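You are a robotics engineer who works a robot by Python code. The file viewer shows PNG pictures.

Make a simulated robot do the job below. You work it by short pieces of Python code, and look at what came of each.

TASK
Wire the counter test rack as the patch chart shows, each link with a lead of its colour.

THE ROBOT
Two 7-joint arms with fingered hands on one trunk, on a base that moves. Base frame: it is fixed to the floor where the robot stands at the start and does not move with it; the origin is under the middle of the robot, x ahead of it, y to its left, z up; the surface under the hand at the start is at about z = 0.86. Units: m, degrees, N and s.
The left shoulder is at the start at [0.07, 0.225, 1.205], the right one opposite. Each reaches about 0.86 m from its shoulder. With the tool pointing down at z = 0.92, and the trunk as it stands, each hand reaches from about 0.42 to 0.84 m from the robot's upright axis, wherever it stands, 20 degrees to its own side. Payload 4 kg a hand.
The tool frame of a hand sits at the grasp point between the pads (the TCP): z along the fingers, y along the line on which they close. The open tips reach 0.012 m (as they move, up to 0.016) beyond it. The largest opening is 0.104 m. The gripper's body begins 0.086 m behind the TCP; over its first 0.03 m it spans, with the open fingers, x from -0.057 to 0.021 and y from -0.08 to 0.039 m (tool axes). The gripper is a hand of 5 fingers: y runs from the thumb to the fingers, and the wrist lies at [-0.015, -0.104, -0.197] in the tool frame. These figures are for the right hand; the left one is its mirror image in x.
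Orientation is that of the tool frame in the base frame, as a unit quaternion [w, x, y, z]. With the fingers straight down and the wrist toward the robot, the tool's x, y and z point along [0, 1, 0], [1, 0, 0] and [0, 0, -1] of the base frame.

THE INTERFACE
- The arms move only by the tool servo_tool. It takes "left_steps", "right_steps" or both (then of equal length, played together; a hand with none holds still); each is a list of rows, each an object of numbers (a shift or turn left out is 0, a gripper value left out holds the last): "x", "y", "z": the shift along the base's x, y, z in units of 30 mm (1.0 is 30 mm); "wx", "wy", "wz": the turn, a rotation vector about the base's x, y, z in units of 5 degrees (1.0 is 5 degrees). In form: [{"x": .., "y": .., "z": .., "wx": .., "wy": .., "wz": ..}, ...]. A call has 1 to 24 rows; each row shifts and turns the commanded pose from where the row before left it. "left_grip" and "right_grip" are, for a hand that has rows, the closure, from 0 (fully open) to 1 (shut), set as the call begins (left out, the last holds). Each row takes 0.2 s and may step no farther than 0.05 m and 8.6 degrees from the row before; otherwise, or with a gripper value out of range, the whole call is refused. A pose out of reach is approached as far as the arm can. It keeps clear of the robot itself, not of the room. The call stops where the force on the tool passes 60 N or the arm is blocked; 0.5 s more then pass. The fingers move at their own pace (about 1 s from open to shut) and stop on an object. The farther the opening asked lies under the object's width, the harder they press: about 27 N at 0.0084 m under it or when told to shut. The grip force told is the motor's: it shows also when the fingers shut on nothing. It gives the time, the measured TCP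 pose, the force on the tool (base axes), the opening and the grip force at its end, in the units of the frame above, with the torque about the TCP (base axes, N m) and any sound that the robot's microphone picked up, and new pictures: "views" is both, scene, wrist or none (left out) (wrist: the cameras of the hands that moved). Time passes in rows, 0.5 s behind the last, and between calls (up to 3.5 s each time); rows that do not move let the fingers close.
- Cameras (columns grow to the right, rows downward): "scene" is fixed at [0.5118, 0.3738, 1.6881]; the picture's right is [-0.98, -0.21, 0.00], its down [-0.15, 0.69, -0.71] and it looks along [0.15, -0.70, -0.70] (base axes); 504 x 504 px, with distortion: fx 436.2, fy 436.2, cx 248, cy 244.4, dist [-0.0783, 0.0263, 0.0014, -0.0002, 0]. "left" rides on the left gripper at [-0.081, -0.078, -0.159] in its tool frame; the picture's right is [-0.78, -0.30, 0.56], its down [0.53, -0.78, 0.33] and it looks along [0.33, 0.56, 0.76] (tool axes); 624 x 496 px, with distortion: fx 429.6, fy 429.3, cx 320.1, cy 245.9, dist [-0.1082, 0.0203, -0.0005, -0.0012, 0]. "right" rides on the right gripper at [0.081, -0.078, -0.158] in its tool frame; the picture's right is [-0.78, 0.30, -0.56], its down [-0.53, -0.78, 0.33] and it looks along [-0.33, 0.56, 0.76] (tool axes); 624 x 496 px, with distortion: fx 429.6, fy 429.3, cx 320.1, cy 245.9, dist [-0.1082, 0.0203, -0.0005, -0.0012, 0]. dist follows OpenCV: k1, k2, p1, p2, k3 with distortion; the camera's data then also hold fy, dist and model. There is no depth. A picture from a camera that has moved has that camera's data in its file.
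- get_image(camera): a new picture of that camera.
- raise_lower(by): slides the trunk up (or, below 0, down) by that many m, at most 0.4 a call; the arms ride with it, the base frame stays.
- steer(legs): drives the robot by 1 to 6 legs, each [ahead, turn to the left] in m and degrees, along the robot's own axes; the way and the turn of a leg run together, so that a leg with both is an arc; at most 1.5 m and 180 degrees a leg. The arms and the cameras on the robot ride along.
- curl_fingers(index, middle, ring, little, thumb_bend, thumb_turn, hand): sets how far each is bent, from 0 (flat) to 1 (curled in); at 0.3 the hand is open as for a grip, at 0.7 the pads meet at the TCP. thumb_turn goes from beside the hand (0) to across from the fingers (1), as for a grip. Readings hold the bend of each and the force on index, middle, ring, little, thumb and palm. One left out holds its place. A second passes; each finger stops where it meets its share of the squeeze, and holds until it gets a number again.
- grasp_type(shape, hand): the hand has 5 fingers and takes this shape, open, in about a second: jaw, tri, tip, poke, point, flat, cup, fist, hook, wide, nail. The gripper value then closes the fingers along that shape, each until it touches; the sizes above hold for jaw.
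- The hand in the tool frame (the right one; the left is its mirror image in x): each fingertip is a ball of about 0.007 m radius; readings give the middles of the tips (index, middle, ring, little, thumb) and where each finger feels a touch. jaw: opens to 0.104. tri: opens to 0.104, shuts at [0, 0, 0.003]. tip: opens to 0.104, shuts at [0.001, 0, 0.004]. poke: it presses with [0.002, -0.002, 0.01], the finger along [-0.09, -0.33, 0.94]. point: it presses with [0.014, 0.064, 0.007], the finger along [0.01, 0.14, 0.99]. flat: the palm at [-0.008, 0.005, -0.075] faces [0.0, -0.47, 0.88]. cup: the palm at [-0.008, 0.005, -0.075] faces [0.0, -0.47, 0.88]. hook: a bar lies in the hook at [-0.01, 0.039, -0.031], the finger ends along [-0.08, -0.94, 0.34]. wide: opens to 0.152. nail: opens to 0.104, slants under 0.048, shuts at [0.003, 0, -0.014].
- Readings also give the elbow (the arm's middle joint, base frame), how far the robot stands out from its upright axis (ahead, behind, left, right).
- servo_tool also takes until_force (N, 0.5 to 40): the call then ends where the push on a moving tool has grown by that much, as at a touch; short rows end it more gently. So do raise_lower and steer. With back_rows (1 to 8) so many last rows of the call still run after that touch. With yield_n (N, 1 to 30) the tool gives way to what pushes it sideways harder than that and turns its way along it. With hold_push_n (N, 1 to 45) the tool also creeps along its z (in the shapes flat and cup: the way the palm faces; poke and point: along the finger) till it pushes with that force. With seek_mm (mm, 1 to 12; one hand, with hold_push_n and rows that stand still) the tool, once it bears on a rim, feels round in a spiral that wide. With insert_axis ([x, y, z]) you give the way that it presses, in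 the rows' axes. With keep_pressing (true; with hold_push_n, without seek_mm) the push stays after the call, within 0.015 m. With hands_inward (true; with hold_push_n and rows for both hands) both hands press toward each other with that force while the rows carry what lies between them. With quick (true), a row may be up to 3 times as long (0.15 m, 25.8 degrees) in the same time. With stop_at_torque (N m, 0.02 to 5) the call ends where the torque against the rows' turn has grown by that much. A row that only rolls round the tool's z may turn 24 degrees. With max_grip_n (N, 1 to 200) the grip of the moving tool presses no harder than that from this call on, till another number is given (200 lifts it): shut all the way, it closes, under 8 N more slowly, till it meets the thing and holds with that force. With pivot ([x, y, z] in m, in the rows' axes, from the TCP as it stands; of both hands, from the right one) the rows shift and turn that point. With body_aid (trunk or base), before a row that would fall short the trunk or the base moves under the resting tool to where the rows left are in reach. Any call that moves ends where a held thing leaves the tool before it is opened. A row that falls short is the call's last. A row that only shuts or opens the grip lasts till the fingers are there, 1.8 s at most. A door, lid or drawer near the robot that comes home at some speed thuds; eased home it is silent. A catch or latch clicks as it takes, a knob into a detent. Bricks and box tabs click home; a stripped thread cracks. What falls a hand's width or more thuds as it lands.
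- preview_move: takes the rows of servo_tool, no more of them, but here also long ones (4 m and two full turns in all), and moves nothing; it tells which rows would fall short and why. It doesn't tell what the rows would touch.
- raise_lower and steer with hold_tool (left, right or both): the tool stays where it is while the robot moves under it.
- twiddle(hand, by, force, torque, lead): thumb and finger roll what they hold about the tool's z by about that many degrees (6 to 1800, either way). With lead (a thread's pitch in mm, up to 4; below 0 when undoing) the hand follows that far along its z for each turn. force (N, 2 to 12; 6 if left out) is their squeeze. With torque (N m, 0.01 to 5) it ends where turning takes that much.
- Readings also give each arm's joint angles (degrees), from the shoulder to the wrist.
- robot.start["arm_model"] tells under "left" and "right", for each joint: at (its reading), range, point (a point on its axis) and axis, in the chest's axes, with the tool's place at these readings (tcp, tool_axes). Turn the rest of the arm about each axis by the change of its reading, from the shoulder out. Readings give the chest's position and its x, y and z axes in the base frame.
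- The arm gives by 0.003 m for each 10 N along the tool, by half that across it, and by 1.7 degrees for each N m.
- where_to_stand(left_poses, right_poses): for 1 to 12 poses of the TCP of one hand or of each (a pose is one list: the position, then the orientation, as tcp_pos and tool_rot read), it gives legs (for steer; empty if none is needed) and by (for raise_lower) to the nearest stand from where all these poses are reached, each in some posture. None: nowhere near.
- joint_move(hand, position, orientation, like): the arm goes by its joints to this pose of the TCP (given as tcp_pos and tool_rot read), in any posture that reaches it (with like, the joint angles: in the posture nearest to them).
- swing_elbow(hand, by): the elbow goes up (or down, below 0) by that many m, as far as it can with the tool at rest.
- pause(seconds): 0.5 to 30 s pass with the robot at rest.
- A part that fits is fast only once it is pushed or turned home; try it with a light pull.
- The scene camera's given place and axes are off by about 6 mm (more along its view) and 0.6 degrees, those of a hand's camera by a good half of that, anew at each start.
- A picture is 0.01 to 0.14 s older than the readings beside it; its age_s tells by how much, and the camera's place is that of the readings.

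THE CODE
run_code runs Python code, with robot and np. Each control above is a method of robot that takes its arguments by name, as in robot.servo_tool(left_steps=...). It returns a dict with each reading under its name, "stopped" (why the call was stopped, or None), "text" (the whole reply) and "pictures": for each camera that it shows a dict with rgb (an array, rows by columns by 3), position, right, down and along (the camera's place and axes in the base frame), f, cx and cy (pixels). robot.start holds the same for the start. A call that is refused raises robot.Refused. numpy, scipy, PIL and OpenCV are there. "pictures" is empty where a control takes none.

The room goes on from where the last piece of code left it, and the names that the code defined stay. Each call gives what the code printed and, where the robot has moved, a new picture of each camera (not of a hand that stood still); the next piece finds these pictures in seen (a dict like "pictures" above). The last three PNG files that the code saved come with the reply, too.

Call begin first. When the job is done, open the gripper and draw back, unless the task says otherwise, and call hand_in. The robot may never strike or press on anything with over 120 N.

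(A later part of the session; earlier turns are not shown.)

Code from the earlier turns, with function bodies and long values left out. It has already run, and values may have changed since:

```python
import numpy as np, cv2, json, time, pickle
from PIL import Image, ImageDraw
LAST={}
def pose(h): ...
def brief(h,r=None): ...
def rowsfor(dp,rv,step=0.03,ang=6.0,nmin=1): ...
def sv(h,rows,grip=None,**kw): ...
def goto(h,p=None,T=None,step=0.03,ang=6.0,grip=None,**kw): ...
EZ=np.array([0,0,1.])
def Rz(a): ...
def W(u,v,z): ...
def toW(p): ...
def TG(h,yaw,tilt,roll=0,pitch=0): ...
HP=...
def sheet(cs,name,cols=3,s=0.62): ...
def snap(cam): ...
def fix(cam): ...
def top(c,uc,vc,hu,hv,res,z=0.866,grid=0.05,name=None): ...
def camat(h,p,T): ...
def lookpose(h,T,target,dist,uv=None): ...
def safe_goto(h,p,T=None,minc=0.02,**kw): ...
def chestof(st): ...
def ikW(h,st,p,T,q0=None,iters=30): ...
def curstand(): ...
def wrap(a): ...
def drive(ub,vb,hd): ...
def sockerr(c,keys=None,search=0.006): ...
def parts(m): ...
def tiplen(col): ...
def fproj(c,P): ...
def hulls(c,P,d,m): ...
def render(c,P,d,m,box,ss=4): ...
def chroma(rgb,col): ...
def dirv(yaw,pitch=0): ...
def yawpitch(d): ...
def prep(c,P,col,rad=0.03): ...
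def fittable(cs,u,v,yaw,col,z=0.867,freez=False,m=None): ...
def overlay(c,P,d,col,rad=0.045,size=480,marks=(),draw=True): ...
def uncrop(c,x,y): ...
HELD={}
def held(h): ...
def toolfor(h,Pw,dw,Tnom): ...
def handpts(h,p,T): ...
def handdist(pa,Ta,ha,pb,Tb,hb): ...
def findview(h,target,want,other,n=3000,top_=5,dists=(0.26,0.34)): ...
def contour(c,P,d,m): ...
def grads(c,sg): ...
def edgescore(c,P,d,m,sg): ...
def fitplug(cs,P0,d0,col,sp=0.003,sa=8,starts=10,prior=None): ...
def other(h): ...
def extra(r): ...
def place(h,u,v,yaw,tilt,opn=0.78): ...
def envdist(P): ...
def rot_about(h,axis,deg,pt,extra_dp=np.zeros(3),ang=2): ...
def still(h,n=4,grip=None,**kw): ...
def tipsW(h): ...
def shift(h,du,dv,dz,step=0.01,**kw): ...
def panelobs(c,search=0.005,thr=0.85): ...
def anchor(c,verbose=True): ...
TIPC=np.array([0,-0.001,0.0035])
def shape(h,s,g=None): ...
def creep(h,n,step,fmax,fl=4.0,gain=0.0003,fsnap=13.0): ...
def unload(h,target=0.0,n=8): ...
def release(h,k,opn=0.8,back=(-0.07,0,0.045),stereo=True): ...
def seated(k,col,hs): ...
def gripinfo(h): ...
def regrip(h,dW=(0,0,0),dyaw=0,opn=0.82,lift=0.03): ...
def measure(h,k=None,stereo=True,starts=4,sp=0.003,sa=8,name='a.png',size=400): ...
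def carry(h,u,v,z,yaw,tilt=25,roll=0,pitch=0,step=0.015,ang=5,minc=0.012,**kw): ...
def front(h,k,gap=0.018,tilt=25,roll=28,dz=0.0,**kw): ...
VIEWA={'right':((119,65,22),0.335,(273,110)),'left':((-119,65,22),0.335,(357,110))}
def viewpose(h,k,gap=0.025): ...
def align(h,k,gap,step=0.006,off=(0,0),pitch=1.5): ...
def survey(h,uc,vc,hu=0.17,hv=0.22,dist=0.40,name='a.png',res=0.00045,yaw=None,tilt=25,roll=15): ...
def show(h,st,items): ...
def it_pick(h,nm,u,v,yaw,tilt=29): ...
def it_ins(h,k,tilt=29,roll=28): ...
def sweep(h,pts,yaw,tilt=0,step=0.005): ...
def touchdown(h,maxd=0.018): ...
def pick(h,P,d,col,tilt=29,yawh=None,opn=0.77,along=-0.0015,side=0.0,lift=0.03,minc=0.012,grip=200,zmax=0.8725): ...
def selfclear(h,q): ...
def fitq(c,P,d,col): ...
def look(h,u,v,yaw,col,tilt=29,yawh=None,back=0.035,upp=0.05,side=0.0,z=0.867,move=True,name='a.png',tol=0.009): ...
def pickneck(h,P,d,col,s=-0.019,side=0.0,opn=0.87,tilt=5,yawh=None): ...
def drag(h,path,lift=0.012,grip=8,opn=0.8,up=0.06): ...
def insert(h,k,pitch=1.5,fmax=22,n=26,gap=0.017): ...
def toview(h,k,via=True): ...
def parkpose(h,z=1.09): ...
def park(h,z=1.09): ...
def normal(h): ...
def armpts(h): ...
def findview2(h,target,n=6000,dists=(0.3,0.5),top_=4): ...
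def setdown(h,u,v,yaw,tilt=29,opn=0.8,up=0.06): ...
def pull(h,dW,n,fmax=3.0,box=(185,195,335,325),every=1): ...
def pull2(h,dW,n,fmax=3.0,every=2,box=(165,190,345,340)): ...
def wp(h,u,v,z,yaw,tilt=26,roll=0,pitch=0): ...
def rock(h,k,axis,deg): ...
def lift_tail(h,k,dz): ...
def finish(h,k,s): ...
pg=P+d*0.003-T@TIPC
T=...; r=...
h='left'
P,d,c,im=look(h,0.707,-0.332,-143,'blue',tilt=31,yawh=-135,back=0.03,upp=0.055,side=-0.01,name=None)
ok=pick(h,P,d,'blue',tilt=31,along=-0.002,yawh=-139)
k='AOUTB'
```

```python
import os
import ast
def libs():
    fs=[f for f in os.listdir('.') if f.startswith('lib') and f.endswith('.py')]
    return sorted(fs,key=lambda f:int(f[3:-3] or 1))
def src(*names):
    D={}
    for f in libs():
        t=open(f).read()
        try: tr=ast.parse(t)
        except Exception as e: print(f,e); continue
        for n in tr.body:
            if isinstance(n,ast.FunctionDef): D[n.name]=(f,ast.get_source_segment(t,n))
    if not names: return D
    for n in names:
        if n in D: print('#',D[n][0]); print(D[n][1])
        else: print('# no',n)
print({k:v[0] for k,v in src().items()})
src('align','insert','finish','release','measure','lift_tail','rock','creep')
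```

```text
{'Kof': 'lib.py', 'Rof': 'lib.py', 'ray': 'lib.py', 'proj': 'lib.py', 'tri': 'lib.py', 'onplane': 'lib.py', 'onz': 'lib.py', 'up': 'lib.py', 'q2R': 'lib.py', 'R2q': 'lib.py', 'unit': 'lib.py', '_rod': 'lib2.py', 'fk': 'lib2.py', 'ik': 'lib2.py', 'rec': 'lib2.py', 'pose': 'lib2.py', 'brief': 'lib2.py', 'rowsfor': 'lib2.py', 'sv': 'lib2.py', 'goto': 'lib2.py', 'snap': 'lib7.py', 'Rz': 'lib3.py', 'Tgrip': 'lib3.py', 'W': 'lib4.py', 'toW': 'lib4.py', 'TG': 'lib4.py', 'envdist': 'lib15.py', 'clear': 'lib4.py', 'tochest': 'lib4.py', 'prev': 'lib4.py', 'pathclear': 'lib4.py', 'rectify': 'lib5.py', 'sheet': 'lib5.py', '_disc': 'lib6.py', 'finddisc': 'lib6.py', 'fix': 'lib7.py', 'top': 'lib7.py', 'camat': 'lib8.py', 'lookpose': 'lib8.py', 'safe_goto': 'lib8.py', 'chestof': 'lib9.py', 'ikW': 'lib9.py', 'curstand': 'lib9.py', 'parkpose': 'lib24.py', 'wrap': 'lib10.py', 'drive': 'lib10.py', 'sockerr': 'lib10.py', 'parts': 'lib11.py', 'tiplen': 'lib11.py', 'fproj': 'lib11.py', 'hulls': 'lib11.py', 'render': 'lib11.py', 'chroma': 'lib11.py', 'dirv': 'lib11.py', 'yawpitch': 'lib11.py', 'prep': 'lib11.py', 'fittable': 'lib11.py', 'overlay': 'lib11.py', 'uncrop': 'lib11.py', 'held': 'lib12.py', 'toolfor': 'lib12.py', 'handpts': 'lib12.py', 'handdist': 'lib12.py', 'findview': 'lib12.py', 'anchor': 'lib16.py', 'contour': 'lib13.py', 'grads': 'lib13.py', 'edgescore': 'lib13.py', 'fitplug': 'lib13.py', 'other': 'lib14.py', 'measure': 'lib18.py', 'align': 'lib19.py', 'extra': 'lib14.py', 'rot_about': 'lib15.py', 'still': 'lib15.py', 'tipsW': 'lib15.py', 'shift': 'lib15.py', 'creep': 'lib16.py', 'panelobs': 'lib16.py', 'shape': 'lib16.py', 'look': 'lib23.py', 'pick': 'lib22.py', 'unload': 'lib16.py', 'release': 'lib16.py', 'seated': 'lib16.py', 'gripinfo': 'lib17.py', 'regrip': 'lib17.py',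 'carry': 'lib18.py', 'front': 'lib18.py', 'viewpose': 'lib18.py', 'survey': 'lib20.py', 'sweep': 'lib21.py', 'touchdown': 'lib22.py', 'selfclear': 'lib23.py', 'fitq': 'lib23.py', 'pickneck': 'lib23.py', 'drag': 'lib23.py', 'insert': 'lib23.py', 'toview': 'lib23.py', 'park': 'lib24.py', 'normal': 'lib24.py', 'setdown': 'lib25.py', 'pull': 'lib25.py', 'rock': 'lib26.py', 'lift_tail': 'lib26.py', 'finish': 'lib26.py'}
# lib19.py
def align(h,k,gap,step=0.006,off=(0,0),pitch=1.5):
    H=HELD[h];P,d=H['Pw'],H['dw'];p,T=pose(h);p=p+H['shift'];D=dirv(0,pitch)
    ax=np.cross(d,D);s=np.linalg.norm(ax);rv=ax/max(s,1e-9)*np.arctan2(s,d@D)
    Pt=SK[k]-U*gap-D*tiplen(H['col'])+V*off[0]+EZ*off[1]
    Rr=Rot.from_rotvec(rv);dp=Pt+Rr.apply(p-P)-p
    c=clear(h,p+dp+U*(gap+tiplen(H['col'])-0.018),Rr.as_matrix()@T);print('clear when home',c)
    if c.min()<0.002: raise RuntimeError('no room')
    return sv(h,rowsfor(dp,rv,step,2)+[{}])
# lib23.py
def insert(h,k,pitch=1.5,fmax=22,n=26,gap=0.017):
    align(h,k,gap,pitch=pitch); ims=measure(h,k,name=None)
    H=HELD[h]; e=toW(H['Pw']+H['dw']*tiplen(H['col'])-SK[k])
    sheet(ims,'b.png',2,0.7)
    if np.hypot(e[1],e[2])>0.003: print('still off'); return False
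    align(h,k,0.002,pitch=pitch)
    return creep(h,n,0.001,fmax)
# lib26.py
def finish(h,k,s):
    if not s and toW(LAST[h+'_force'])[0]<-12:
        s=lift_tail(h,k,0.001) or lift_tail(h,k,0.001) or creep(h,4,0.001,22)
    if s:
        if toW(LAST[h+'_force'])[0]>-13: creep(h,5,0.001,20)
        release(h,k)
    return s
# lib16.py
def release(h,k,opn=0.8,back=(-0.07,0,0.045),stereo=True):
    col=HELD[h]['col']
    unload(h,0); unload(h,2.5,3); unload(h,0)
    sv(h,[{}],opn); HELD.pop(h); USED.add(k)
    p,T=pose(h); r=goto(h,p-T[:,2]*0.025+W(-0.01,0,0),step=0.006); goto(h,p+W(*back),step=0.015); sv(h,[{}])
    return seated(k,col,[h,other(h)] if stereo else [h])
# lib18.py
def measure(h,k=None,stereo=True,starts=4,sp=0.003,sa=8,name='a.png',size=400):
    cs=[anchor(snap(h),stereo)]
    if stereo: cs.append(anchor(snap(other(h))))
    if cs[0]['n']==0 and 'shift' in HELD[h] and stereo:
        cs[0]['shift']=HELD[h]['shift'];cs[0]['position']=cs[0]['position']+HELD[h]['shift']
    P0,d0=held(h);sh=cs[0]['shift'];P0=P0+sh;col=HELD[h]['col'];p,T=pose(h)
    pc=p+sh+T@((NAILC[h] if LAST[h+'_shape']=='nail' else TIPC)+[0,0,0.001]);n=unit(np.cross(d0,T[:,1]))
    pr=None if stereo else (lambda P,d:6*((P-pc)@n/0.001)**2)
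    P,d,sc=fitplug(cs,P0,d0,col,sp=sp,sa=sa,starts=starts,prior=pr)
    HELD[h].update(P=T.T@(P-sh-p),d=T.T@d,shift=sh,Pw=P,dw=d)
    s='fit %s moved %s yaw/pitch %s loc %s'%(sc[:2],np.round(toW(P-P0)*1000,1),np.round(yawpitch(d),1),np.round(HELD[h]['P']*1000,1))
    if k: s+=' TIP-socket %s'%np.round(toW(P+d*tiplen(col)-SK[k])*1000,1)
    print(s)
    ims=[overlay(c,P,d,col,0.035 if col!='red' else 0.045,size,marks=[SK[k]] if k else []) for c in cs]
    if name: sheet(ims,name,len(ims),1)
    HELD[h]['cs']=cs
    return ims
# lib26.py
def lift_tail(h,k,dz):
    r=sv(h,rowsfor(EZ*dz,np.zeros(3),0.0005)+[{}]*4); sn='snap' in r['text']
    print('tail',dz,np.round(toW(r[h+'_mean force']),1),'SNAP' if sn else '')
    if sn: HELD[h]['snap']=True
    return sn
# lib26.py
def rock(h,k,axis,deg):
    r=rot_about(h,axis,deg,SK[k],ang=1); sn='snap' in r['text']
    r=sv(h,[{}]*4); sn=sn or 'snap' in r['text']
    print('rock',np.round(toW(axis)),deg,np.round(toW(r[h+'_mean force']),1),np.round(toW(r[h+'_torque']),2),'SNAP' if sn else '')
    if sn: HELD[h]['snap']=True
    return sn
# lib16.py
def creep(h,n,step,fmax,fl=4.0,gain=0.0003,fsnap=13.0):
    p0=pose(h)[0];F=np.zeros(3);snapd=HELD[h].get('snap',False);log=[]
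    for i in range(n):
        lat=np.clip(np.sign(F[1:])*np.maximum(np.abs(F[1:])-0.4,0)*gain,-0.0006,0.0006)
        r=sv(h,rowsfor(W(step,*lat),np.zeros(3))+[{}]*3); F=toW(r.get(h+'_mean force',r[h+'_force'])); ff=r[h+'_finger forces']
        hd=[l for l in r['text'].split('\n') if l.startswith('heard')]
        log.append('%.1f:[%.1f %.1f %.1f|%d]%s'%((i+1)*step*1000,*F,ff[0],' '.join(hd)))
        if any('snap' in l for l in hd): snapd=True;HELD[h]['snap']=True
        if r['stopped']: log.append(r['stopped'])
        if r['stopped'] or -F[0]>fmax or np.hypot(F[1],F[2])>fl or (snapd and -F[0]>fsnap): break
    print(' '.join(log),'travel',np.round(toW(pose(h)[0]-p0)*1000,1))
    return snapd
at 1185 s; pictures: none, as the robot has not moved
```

```python
src('look','pick','touchdown','pickneck','drag','setdown','pull','carry','front','toview','viewpose','survey','park','parkpose','normal','drive','safe_goto','goto','sv','shape','regrip','gripinfo','TG','top','seated','unload','clear','envdist','prev','selfclear','shift','rot_about','still','brief','toolfor','held','fittable','overlay','sheet','anchor','lookpose')
```

```text
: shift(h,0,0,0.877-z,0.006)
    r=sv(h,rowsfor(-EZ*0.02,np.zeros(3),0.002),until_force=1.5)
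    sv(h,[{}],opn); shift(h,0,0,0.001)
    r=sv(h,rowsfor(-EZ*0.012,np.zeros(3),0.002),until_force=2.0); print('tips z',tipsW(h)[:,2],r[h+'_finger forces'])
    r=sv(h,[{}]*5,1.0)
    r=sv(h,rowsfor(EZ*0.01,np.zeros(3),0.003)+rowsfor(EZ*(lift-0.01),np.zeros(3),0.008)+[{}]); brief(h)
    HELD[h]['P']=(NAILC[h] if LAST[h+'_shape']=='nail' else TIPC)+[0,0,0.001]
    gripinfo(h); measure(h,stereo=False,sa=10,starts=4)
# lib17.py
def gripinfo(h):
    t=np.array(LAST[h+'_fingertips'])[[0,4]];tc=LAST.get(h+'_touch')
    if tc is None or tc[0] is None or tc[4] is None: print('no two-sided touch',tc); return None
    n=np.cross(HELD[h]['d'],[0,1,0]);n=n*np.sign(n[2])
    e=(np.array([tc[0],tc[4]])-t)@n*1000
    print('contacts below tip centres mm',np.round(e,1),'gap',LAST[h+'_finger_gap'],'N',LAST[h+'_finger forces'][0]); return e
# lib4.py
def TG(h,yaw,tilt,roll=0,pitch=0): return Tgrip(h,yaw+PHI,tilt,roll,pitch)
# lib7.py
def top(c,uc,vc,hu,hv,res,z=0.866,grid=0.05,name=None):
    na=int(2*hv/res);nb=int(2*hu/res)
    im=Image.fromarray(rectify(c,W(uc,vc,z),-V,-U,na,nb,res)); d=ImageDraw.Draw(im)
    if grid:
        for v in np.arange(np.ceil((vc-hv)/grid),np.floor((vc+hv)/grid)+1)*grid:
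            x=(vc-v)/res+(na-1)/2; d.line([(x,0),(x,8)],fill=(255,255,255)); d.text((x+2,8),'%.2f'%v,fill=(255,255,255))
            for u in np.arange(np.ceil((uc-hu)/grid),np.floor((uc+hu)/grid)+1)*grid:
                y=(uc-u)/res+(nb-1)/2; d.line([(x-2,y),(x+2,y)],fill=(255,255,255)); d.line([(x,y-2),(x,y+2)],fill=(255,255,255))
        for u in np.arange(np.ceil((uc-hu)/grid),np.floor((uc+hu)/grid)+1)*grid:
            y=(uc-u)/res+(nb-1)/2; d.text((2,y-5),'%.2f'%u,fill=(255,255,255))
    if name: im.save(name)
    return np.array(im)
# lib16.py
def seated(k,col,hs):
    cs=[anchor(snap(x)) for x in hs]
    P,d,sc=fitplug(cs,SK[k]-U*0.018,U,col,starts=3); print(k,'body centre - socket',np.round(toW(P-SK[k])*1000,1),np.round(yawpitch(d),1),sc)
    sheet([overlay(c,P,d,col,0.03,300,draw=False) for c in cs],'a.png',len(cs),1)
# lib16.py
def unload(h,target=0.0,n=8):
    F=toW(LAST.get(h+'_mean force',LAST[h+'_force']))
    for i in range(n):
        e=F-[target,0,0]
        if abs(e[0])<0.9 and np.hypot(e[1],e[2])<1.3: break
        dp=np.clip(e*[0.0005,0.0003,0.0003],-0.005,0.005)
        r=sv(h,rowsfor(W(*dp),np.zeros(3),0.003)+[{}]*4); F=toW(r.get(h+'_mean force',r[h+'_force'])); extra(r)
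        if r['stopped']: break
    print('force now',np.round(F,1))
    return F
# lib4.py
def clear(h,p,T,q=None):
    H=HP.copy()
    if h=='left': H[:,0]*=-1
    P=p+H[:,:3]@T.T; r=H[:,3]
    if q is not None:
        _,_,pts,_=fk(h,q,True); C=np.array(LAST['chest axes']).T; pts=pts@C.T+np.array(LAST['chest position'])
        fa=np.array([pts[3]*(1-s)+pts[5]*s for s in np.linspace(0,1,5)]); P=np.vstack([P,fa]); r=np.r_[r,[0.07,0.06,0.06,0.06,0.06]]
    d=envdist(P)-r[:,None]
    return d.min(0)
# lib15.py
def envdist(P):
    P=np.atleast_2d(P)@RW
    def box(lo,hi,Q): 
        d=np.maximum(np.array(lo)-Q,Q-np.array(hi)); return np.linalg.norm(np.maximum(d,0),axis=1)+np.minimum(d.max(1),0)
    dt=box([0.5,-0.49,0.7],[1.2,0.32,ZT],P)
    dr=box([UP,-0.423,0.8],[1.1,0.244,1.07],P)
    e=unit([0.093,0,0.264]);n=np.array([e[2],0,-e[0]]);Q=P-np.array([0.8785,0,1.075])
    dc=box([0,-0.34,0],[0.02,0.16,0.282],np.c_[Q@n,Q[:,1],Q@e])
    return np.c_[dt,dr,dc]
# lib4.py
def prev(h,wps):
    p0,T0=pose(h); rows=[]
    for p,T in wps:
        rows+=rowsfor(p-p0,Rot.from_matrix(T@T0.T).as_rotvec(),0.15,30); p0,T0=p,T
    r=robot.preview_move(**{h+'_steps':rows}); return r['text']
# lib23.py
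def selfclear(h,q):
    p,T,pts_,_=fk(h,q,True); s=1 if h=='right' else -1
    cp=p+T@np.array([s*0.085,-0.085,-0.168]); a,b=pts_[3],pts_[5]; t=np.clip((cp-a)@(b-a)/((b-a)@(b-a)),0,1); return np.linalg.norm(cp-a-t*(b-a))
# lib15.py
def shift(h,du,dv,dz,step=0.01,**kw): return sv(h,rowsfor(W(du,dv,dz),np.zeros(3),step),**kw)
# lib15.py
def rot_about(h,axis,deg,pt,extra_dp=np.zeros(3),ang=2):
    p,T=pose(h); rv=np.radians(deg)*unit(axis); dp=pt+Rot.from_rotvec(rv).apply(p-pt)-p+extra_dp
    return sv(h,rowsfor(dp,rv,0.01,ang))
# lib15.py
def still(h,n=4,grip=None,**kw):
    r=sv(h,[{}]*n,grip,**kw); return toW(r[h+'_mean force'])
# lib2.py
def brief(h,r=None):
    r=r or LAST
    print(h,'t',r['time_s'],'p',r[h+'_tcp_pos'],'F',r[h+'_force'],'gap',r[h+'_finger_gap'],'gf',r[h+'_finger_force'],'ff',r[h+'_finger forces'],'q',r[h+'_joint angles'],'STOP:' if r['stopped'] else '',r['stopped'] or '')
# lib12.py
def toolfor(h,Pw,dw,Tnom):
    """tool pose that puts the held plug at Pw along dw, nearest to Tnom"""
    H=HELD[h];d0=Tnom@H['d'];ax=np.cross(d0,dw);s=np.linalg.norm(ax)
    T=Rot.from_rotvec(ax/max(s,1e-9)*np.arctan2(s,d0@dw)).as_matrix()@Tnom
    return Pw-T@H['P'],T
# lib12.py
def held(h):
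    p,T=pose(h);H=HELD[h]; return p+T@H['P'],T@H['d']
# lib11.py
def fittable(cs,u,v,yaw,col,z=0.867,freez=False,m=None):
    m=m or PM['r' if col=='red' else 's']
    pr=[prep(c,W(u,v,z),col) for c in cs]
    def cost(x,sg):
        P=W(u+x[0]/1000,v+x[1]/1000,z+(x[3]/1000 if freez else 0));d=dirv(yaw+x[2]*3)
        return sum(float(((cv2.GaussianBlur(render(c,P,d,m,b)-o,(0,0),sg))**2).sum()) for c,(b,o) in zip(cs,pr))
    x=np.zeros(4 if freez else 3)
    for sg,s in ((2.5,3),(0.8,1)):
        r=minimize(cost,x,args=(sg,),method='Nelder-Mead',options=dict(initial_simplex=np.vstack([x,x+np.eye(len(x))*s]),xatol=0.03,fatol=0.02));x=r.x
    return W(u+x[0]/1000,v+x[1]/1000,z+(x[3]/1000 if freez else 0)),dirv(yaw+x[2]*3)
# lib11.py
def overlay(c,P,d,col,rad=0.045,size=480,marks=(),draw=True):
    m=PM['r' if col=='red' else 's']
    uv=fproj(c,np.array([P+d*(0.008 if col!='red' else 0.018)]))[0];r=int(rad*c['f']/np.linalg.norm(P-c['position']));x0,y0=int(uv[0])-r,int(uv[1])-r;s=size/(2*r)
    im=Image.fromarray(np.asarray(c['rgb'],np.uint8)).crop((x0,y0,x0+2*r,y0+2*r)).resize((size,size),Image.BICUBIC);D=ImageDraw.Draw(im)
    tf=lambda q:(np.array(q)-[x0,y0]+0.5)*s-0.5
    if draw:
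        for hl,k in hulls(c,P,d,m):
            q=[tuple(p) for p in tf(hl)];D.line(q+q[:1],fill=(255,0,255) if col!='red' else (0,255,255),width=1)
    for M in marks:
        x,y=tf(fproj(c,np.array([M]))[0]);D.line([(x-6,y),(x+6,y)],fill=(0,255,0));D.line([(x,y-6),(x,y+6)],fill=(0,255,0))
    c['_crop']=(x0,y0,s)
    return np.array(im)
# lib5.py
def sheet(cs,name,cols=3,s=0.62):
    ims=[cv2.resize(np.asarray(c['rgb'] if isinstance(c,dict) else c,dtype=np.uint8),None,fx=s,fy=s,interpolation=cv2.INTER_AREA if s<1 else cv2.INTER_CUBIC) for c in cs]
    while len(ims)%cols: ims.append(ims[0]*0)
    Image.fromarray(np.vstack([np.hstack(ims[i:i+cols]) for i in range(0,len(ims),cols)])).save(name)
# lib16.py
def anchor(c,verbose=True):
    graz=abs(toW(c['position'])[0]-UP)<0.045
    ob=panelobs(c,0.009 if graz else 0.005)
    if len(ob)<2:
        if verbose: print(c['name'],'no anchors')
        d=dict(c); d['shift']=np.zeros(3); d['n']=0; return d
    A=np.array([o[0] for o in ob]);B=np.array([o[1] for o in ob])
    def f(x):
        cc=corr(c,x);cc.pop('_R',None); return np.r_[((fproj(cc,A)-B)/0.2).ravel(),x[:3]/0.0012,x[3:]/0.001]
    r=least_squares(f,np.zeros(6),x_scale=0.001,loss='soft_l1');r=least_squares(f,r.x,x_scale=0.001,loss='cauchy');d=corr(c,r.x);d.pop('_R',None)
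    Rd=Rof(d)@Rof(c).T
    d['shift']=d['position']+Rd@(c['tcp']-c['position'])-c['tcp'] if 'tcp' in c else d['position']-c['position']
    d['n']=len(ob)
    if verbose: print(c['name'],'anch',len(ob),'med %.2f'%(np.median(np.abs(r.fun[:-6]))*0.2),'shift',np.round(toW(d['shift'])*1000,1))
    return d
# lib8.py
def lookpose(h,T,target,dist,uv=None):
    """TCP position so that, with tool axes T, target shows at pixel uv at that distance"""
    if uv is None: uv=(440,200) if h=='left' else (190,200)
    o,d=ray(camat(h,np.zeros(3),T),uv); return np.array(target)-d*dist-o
at 1185 s; pictures: none, as the robot has not moved
```

```python
try:
    s=insert(h,k,pitch=0.0,fmax=17)
    print(s)
except RuntimeError as e:
    print('ERR',e)
```

```text
clear when home [ 0.0539  0.0143 -0.0008]
ERR no room
at 1185 s; pictures: none, as the robot has not moved
```

```python
try:
    s=insert(h,k,pitch=2.0,fmax=17)
    print(s)
except RuntimeError as e:
    print('ERR',e)
```

```text
clear when home [0.0521 0.0162 0.0054]
left anch 5 med 0.02 shift [ 0.3  0.4 -0.7]
right anch 11 med 0.11 shift [0.3 0.4 0.1]
fit [300, 300] moved [-1.1  1.7  0.2] yaw/pitch [0.1 1.1] loc [ -2.8   2.1 -17.8] TIP-socket [-17.7   1.    0.4]
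clear when home [0.0517 0.0158 0.0072]
1.0:[-0.3 -0.2 0.2|24] 2.0:[-0.7 -0.4 0.2|23] 3.0:[-1.4 -1.1 0.2|23] 4.0:[-2.4 -0.6 -0.1|23] 5.0:[-3.5 -0.2 -0.2|24] 6.0:[-4.3 -0.2 -0.8|24] 7.0:[-5.3 -0.1 -0.0|23] 8.0:[-6.6 -1.0 -0.6|23] 9.0:[-8.3 -0.5 -0.4|23] 10.0:[-9.0 -0.3 -0.3|24] 11.0:[-10.2 -0.4 -0.4|24] 12.0:[-12.6 -0.7 -0.5|24] 13.0:[-12.9 -0.8 -0.3|24] 14.0:[-14.6 -1.3 0.1|23] 15.0:[-16.0 0.1 0.3|24] 16.0:[-17.2 -0.3 0.2|23] travel [ 9.  -2.1  2. ]
False
at 1203 s; pictures: scene, left, b.png
```

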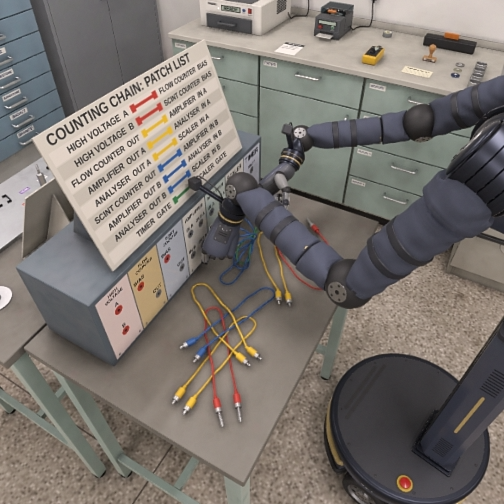

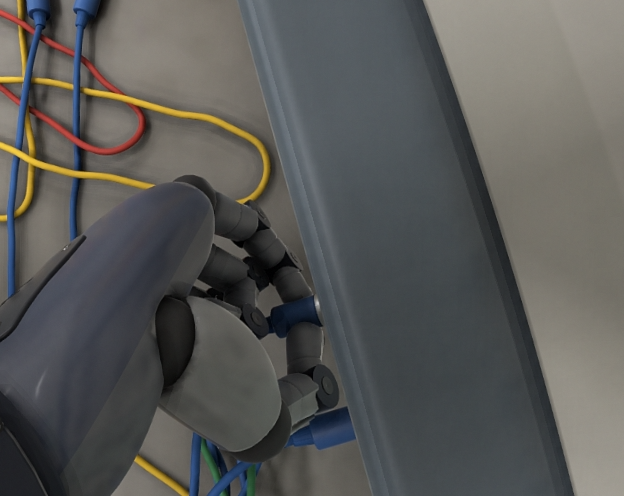

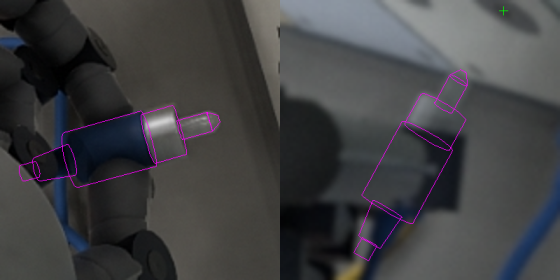

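```python
src('look','pick','touchdown','pickneck','drag','setdown','pull','carry','front','toview','viewpose','survey','park','parkpose','normal','drive','safe_goto','goto','sv','shape')
```

```text
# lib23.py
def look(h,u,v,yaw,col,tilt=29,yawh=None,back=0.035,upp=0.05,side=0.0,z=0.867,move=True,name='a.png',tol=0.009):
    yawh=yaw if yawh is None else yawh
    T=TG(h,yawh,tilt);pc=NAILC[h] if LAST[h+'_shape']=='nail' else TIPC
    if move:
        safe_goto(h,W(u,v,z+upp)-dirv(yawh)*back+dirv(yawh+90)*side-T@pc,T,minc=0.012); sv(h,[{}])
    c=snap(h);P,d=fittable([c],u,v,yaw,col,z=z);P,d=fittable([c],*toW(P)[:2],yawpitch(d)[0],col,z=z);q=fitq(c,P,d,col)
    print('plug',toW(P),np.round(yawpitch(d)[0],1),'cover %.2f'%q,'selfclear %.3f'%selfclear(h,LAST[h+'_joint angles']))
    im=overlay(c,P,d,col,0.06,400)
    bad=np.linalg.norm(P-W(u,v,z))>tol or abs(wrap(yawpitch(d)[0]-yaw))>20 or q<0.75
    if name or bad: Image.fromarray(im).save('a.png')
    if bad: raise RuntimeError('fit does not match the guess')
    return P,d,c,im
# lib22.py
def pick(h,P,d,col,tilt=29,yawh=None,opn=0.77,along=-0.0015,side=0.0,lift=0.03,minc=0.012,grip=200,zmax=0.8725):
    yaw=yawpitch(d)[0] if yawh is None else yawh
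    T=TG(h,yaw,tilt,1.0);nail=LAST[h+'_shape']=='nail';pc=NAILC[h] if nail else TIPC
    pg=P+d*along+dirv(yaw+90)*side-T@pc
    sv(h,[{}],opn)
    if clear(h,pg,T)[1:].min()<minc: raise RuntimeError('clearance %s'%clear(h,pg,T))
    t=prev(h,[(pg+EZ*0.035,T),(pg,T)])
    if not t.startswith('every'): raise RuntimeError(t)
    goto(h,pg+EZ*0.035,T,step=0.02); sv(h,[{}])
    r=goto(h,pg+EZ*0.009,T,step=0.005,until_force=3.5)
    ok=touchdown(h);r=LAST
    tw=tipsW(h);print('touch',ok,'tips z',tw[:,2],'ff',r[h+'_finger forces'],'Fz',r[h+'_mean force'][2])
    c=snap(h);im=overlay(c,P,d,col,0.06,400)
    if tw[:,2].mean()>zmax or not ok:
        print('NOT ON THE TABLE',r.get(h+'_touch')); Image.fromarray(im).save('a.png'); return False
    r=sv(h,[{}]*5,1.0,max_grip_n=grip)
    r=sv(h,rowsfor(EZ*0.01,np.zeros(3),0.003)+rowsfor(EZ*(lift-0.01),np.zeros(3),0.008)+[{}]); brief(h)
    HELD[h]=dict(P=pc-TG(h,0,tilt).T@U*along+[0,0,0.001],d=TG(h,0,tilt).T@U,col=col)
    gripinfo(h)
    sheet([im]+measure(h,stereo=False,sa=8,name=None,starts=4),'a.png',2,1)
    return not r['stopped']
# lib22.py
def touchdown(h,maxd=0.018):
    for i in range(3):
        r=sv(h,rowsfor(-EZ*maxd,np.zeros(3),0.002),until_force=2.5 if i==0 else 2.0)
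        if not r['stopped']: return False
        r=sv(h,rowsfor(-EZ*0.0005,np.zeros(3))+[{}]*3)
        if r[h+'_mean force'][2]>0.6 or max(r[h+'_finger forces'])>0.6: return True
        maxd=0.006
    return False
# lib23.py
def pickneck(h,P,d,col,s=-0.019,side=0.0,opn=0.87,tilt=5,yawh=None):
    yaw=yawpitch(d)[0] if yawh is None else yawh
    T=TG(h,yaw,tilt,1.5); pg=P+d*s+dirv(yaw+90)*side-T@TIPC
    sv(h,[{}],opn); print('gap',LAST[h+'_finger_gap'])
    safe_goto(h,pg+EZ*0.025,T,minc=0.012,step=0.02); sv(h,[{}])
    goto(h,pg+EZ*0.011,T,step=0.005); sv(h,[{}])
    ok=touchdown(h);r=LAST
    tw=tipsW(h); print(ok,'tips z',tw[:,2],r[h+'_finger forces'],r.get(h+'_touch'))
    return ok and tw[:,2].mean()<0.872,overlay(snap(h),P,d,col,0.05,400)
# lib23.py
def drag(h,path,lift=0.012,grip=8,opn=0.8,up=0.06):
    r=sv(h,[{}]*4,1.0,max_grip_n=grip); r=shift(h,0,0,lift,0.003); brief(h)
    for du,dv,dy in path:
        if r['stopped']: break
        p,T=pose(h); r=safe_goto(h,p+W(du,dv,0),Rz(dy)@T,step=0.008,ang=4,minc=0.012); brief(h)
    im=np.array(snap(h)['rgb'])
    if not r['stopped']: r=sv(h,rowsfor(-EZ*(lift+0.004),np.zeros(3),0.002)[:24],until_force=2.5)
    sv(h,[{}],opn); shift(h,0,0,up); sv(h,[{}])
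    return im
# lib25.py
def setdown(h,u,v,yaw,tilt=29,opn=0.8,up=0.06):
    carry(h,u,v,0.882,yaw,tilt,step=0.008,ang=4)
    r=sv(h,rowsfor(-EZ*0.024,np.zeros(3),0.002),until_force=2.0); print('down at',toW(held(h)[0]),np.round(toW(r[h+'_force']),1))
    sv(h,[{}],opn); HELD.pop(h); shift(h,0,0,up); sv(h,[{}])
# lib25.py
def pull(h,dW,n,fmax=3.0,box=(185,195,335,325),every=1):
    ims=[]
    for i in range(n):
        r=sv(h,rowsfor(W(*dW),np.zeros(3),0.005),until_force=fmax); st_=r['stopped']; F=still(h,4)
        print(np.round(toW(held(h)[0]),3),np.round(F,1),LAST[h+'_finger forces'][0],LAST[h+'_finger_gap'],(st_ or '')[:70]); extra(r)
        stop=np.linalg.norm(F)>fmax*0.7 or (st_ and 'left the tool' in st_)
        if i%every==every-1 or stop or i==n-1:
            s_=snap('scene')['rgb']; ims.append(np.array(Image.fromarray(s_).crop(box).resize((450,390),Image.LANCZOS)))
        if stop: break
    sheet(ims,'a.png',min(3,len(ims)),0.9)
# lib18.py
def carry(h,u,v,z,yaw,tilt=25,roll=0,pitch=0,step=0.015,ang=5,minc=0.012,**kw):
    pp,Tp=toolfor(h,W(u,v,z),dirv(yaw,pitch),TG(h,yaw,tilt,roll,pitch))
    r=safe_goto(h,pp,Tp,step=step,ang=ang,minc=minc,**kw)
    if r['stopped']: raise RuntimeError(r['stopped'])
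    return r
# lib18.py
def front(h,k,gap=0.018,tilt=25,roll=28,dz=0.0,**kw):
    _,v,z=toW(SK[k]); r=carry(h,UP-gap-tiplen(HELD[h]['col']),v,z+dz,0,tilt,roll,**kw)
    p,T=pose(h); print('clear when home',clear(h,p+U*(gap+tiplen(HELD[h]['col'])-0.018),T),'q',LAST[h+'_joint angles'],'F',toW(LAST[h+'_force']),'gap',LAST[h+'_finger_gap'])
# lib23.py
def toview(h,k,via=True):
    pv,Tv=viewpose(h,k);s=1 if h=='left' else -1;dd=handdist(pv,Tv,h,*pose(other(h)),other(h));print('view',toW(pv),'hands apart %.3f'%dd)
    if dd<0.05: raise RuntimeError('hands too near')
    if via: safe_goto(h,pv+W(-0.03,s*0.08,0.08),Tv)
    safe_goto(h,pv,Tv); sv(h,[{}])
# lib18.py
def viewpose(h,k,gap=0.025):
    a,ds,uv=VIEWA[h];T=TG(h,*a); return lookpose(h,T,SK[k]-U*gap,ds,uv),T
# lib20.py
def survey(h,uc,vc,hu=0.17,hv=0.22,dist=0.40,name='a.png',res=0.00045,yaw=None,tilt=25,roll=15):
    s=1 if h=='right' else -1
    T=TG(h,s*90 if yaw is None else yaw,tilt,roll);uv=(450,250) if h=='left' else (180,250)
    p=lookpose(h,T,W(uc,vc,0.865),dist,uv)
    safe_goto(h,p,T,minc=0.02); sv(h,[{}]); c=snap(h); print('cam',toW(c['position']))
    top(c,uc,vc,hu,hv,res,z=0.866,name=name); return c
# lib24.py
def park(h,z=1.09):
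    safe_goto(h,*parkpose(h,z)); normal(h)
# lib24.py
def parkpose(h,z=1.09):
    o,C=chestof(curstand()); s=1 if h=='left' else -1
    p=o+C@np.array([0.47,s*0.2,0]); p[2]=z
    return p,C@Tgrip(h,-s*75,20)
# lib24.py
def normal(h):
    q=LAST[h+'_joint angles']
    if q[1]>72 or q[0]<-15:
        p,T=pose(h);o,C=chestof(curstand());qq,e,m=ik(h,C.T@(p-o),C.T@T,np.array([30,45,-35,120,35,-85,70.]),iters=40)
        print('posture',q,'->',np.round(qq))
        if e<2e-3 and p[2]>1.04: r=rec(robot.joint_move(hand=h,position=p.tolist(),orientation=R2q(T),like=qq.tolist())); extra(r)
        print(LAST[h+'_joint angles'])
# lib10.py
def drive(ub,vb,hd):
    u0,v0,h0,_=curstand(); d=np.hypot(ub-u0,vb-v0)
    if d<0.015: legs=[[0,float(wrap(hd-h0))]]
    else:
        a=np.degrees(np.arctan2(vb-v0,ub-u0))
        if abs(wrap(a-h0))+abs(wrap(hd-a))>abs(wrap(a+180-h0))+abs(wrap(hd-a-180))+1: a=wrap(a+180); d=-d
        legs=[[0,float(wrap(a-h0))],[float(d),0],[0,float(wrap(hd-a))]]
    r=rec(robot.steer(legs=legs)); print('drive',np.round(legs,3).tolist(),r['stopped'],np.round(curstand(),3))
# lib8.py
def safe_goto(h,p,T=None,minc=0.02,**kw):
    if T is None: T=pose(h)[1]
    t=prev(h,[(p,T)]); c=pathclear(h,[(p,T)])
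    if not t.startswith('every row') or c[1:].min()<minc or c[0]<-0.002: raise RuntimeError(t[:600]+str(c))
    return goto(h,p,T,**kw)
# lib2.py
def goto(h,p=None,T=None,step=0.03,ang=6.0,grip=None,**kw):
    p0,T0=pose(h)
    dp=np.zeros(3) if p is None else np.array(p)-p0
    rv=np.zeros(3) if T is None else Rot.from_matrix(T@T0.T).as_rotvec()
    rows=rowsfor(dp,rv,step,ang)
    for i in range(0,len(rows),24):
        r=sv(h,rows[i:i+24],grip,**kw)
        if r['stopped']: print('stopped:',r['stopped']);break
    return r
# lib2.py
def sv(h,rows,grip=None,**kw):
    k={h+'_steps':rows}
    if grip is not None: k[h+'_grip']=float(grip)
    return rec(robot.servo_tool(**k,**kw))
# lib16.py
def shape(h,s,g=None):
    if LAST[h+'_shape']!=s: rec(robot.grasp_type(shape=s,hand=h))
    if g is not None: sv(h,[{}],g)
at 1203 s; pictures: none, as the robot has not moved
```

```python
ims=measure(h,k)
print(np.round(toW(LAST[h+'_mean force']),1),np.round(toW(LAST[h+'_torque']),2))
Image.fromarray(np.asarray(HELD[h]['cs'][1]['rgb'],np.uint8)).save('b.png')
```

```text
left no anchors
right anch 8 med 0.06 shift [ 0.2  1.1 -1.6]
fit [203, 182] moved [-3.3 -1.  -2.5] yaw/pitch [2.4 0.6] loc [  1.3   2.7 -16.6] TIP-socket [ 5.6  0.5 -3.2]
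[-17.2  -0.3   0.2] [ 0.04 -0.23  0.16]
at 1203 s; pictures: a.png, b.png
```

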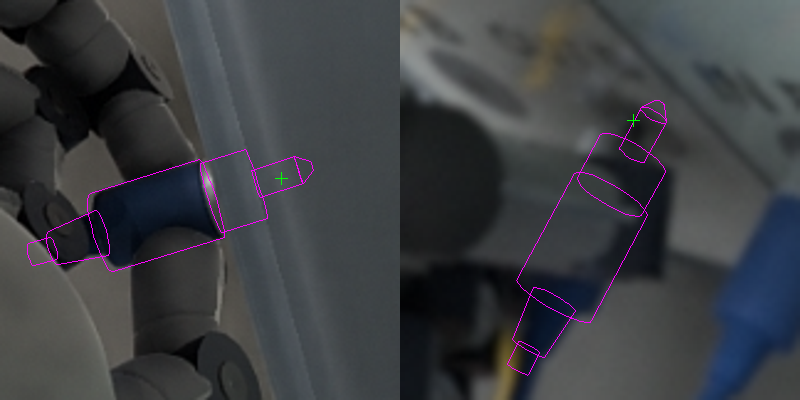

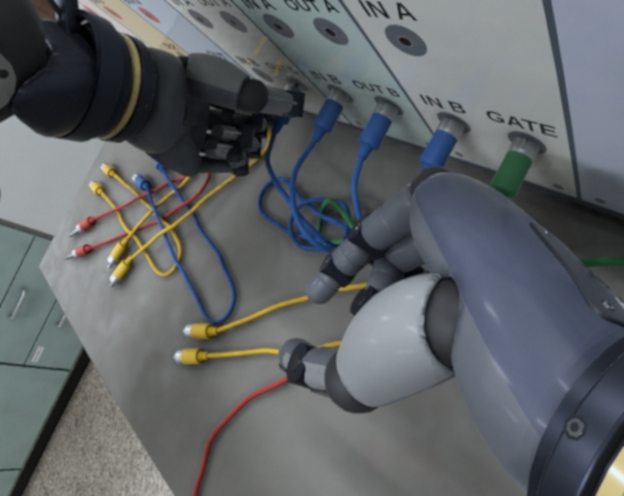

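```python
s=finish(h,k,s); print(s)
```

```text
tail 0.001 [-17.6  -0.4  -0.6] 
tail 0.001 [-11.1  -0.1  -0.8] SNAP
1.0:[-12.4 -0.5 0.0|24] 2.0:[-14.6 -1.0 0.7|23] travel [ 0.5  0.1 -0.2]
force now [0.  0.4 0.3]
force now [ 2.5 -0.2  0.8]
force now [0.2 0.4 0.4]
left anch 14 med 0.04 shift [-0.5 -0.7 -0.5]
right anch 12 med 0.08 shift [-0.1  1.7 -0.9]
AOUTB body centre - socket [-18.3  -0.7  -0.7] [2.2 1.9] [306, 306, 304]
True
at 1222 s; pictures: scene, left, a.png
```

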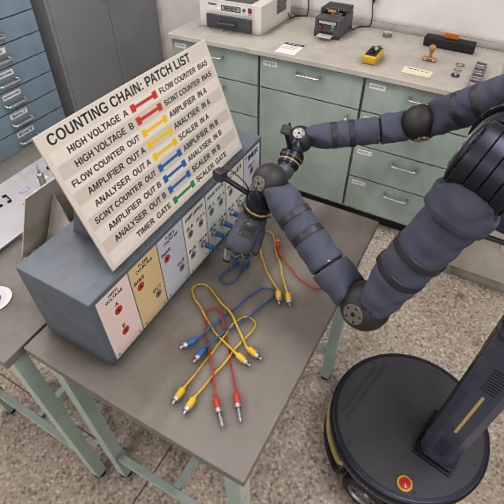

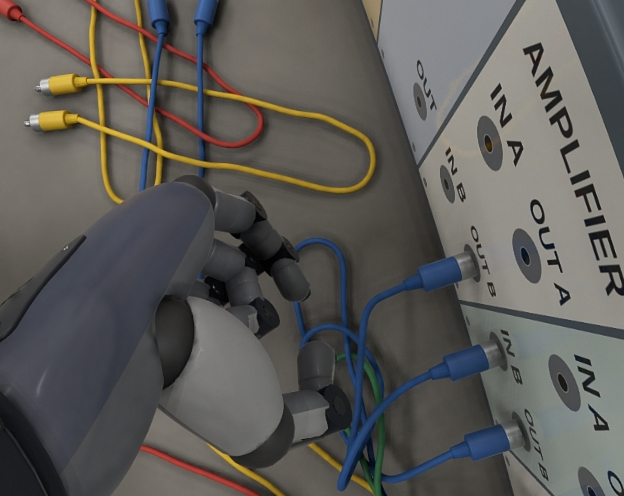

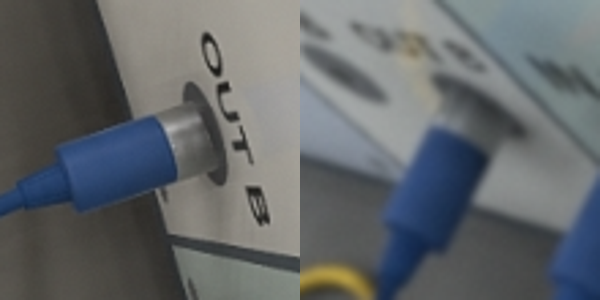

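```python
p,T=pose('right'); safe_goto('right',p+W(-0.04,-0.06,0.08),T); park('right')
p,T=pose('left'); safe_goto('left',p+W(-0.05,0,0.07),T)
c=survey('left',0.69,0.07,hu=0.18,hv=0.24,dist=0.40,res=0.00045)
brief('left')
```

```text
cam [0.6064 0.1866 1.242 ]
left t 1231.8 p [0.6666, -0.0045, 1.0468] F [0.5, -0.7, -1.2] gap 0.0211 gf 0.0 ff [0.0, 0.0, 0.1, 0.0, 0.0, 0.0] q [-44.6, 57.4, 51.6, 95.0, 91.8, -73.5, -0.1]
at 1232 s; pictures: scene, right, left, a.png
```

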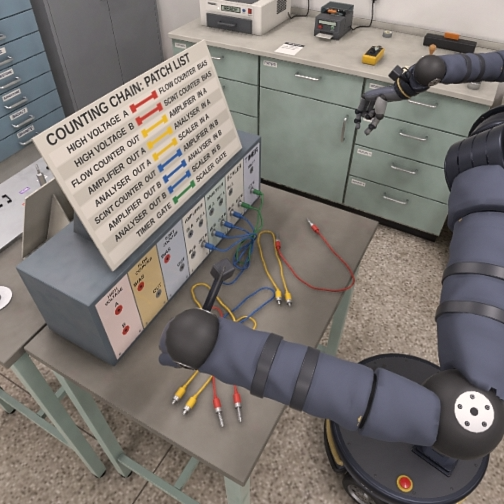

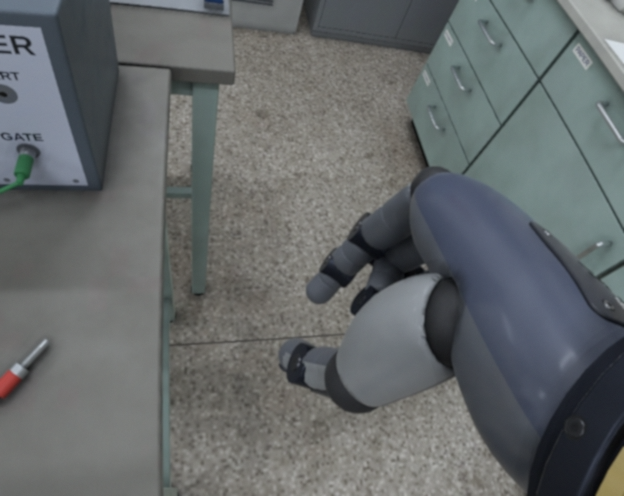

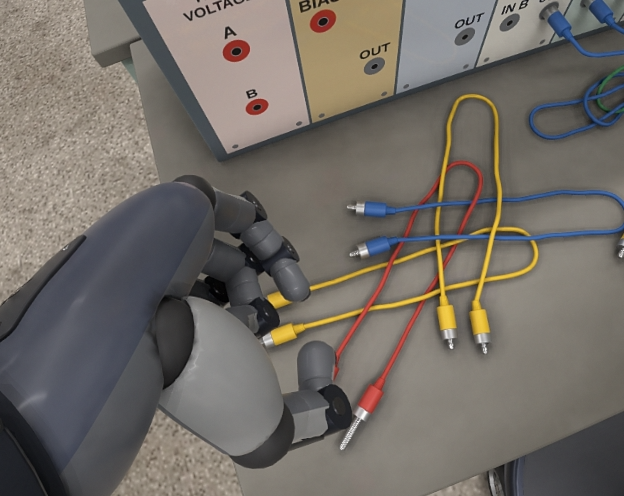

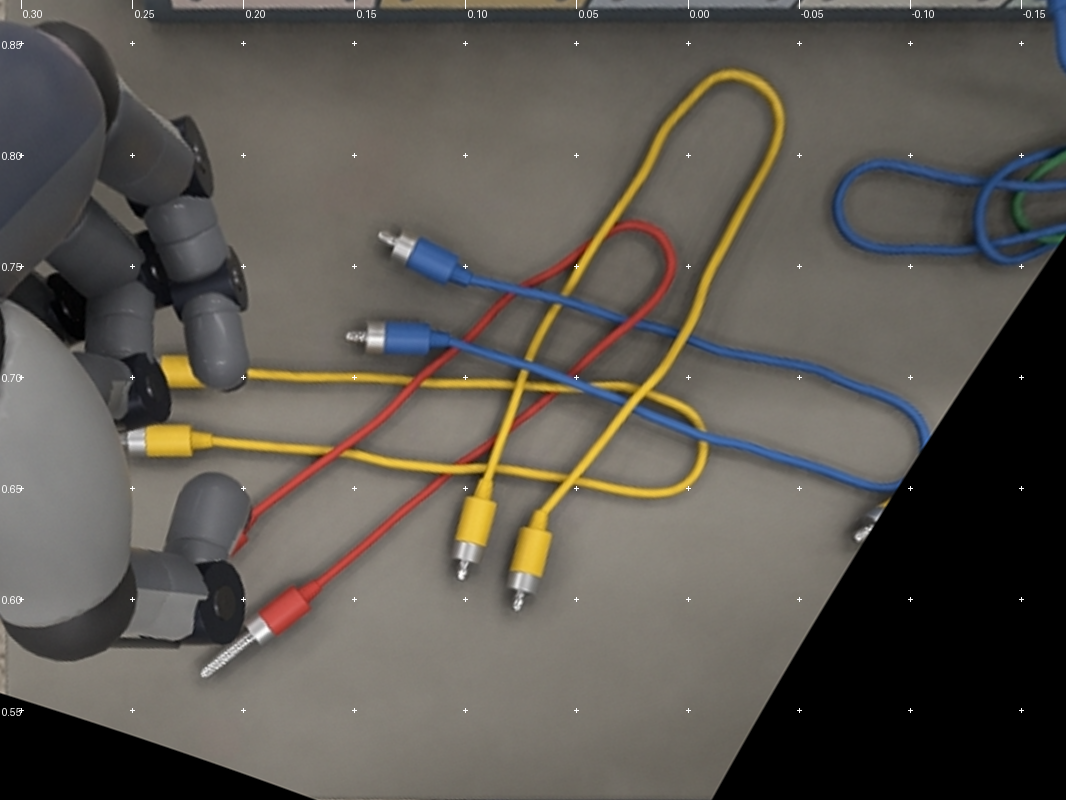

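```python
cL=c
p,T=pose('left')
c2=survey('left',0.67,-0.22,hu=0.2,hv=0.26,dist=0.42,res=0.0005,name='b.png')
brief('left')
```

```text
cam [ 0.5856 -0.1017  1.262 ]
left t 1234.8 p [0.5583, -0.2722, 1.0668] F [0.2, 0.0, 0.2] gap 0.0211 gf 0.1 ff [0.0, 0.0, 0.0, 0.0, 0.0, 0.0] q [-32.3, 74.8, 16.2, 138.2, 61.0, -58.4, 67.6]
at 1235 s; pictures: scene, left, b.png
```

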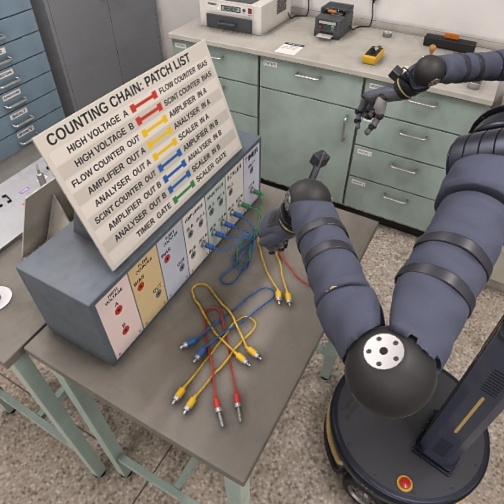

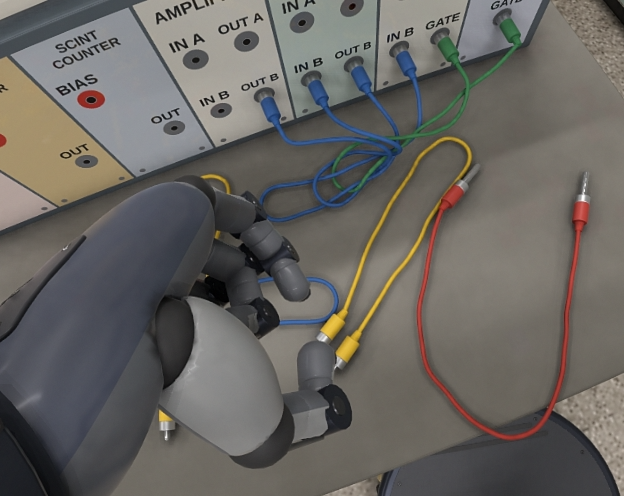

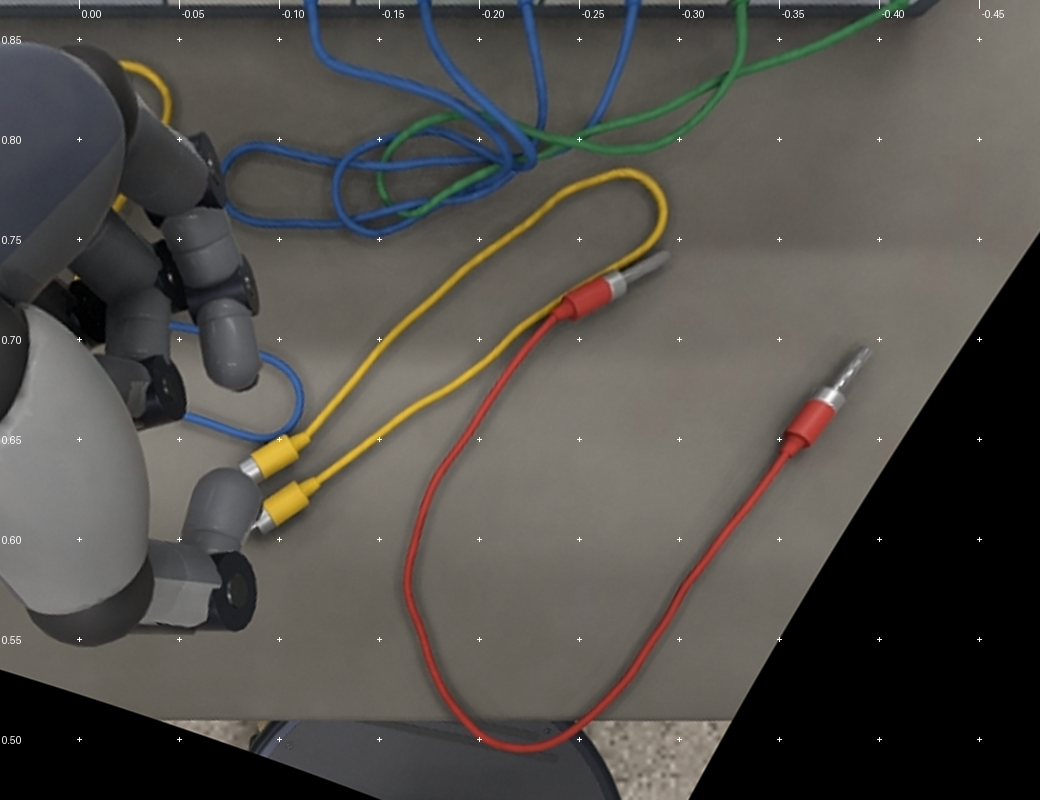

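```python
for nm,(u,v,y,col) in dict(y2r=(0.623,0.07,168,'yellow'),y2l=(0.636,0.095,168,'yellow'),b1n=(0.718,0.125,90,'blue'),b1f=(0.752,0.115,65,'blue'),y1n=(0.671,0.232,90,'yellow'),r1r=(0.595,0.182,128,'red')).items():
    P,d=fittable([cL],u,v,y,col); print(nm,np.round(toW(P),4),np.round(yawpitch(d)[0],1))
print(curstand())
for st in [(0.208,-0.282,-12),(0.19,-0.10,3),(0.19,-0.17,-5),(0.17,-0.10,-10)]:
    print('STAND',st)
    show('left',st,[it_pick('left','y2r',0.623,0.07,-190),it_pick('left','front',0.61,0.0,-180),it_pick('left','b1n rev',0.718,0.11,-90),it_pick('left','front rev',0.62,0.0,0),it_ins('left','NINA'),it_ins('left','AOUTA'),it_ins('left','AINB'),it_ins('left','SOUT')])
    show('right',st,[it_pick('right','y2r',0.623,0.07,170),it_pick('right','front',0.61,0.0,180),it_pick('right','b1n',0.718,0.11,90),it_ins('right','NINA')])
print(VIEWA, HP)
```

```text
y2r [0.6215 0.0712 0.867 ] 163.3
y2l [0.6356 0.0959 0.867 ] 165.7
b1n [0.7173 0.127  0.867 ] 86.8
b1f [0.7517 0.1151 0.867 ] 64.4
y1n [0.6715 0.2326 0.867 ] 89.2
r1r [0.5955 0.1814 0.867 ] 128.4
(np.float64(0.2082053998302447), np.float64(-0.28101736864743426), np.float64(-11.825432763374991), np.float64(1.3532))
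STAND (0.208, -0.282, -12)
Traceback (most recent call last):
  File "code125", line 6, in <module>
    show('left',st,[it_pick('left','y2r',0.623,0.07,-190),it_pick('left','front',0.61,0.0,-180),it_pick('left','b1n rev',0.718,0.11,-90),it_pick('left','front rev',0.62,0.0,0),it_ins('left','NINA'),it_ins('left','AOUTA'),it_ins('left','AINB'),it_ins('left','SOUT')])
    ~~~~^^^^^^^^^^^^^^^^^^^^^^^^^^^^^^^^^^^^^^^^^^^^^^^^^^^^^^^^^^^^^^^^^^^^^^^^^^^^^^^^^^^^^^^^^^^^^^^^^^^^^^^^^^^^^^^^^^^^^^^^^^^^^^^^^^^^^^^^^^^^^^^^^^^^^^^^^^^^^^^^^^^^^^^^^^^^^^^^^^^^^^^^^^^^^^^^^^^^^^^^^^^^^^^^^^^^^^^^^^^^^^^^^^^^^^^^^^^^^^^^^^^^^^^^^^^^^^^^^^
  File "code54", line 5, in show
    m,q=ikW(h,st,p,T); s+=' %s:%d'%(nm,m)
        ~~~^^^^^^^^^^
ValueError: not enough values to unpack (expected 4, got 3)
at 1235 s; pictures: none, as the robot has not moved
```

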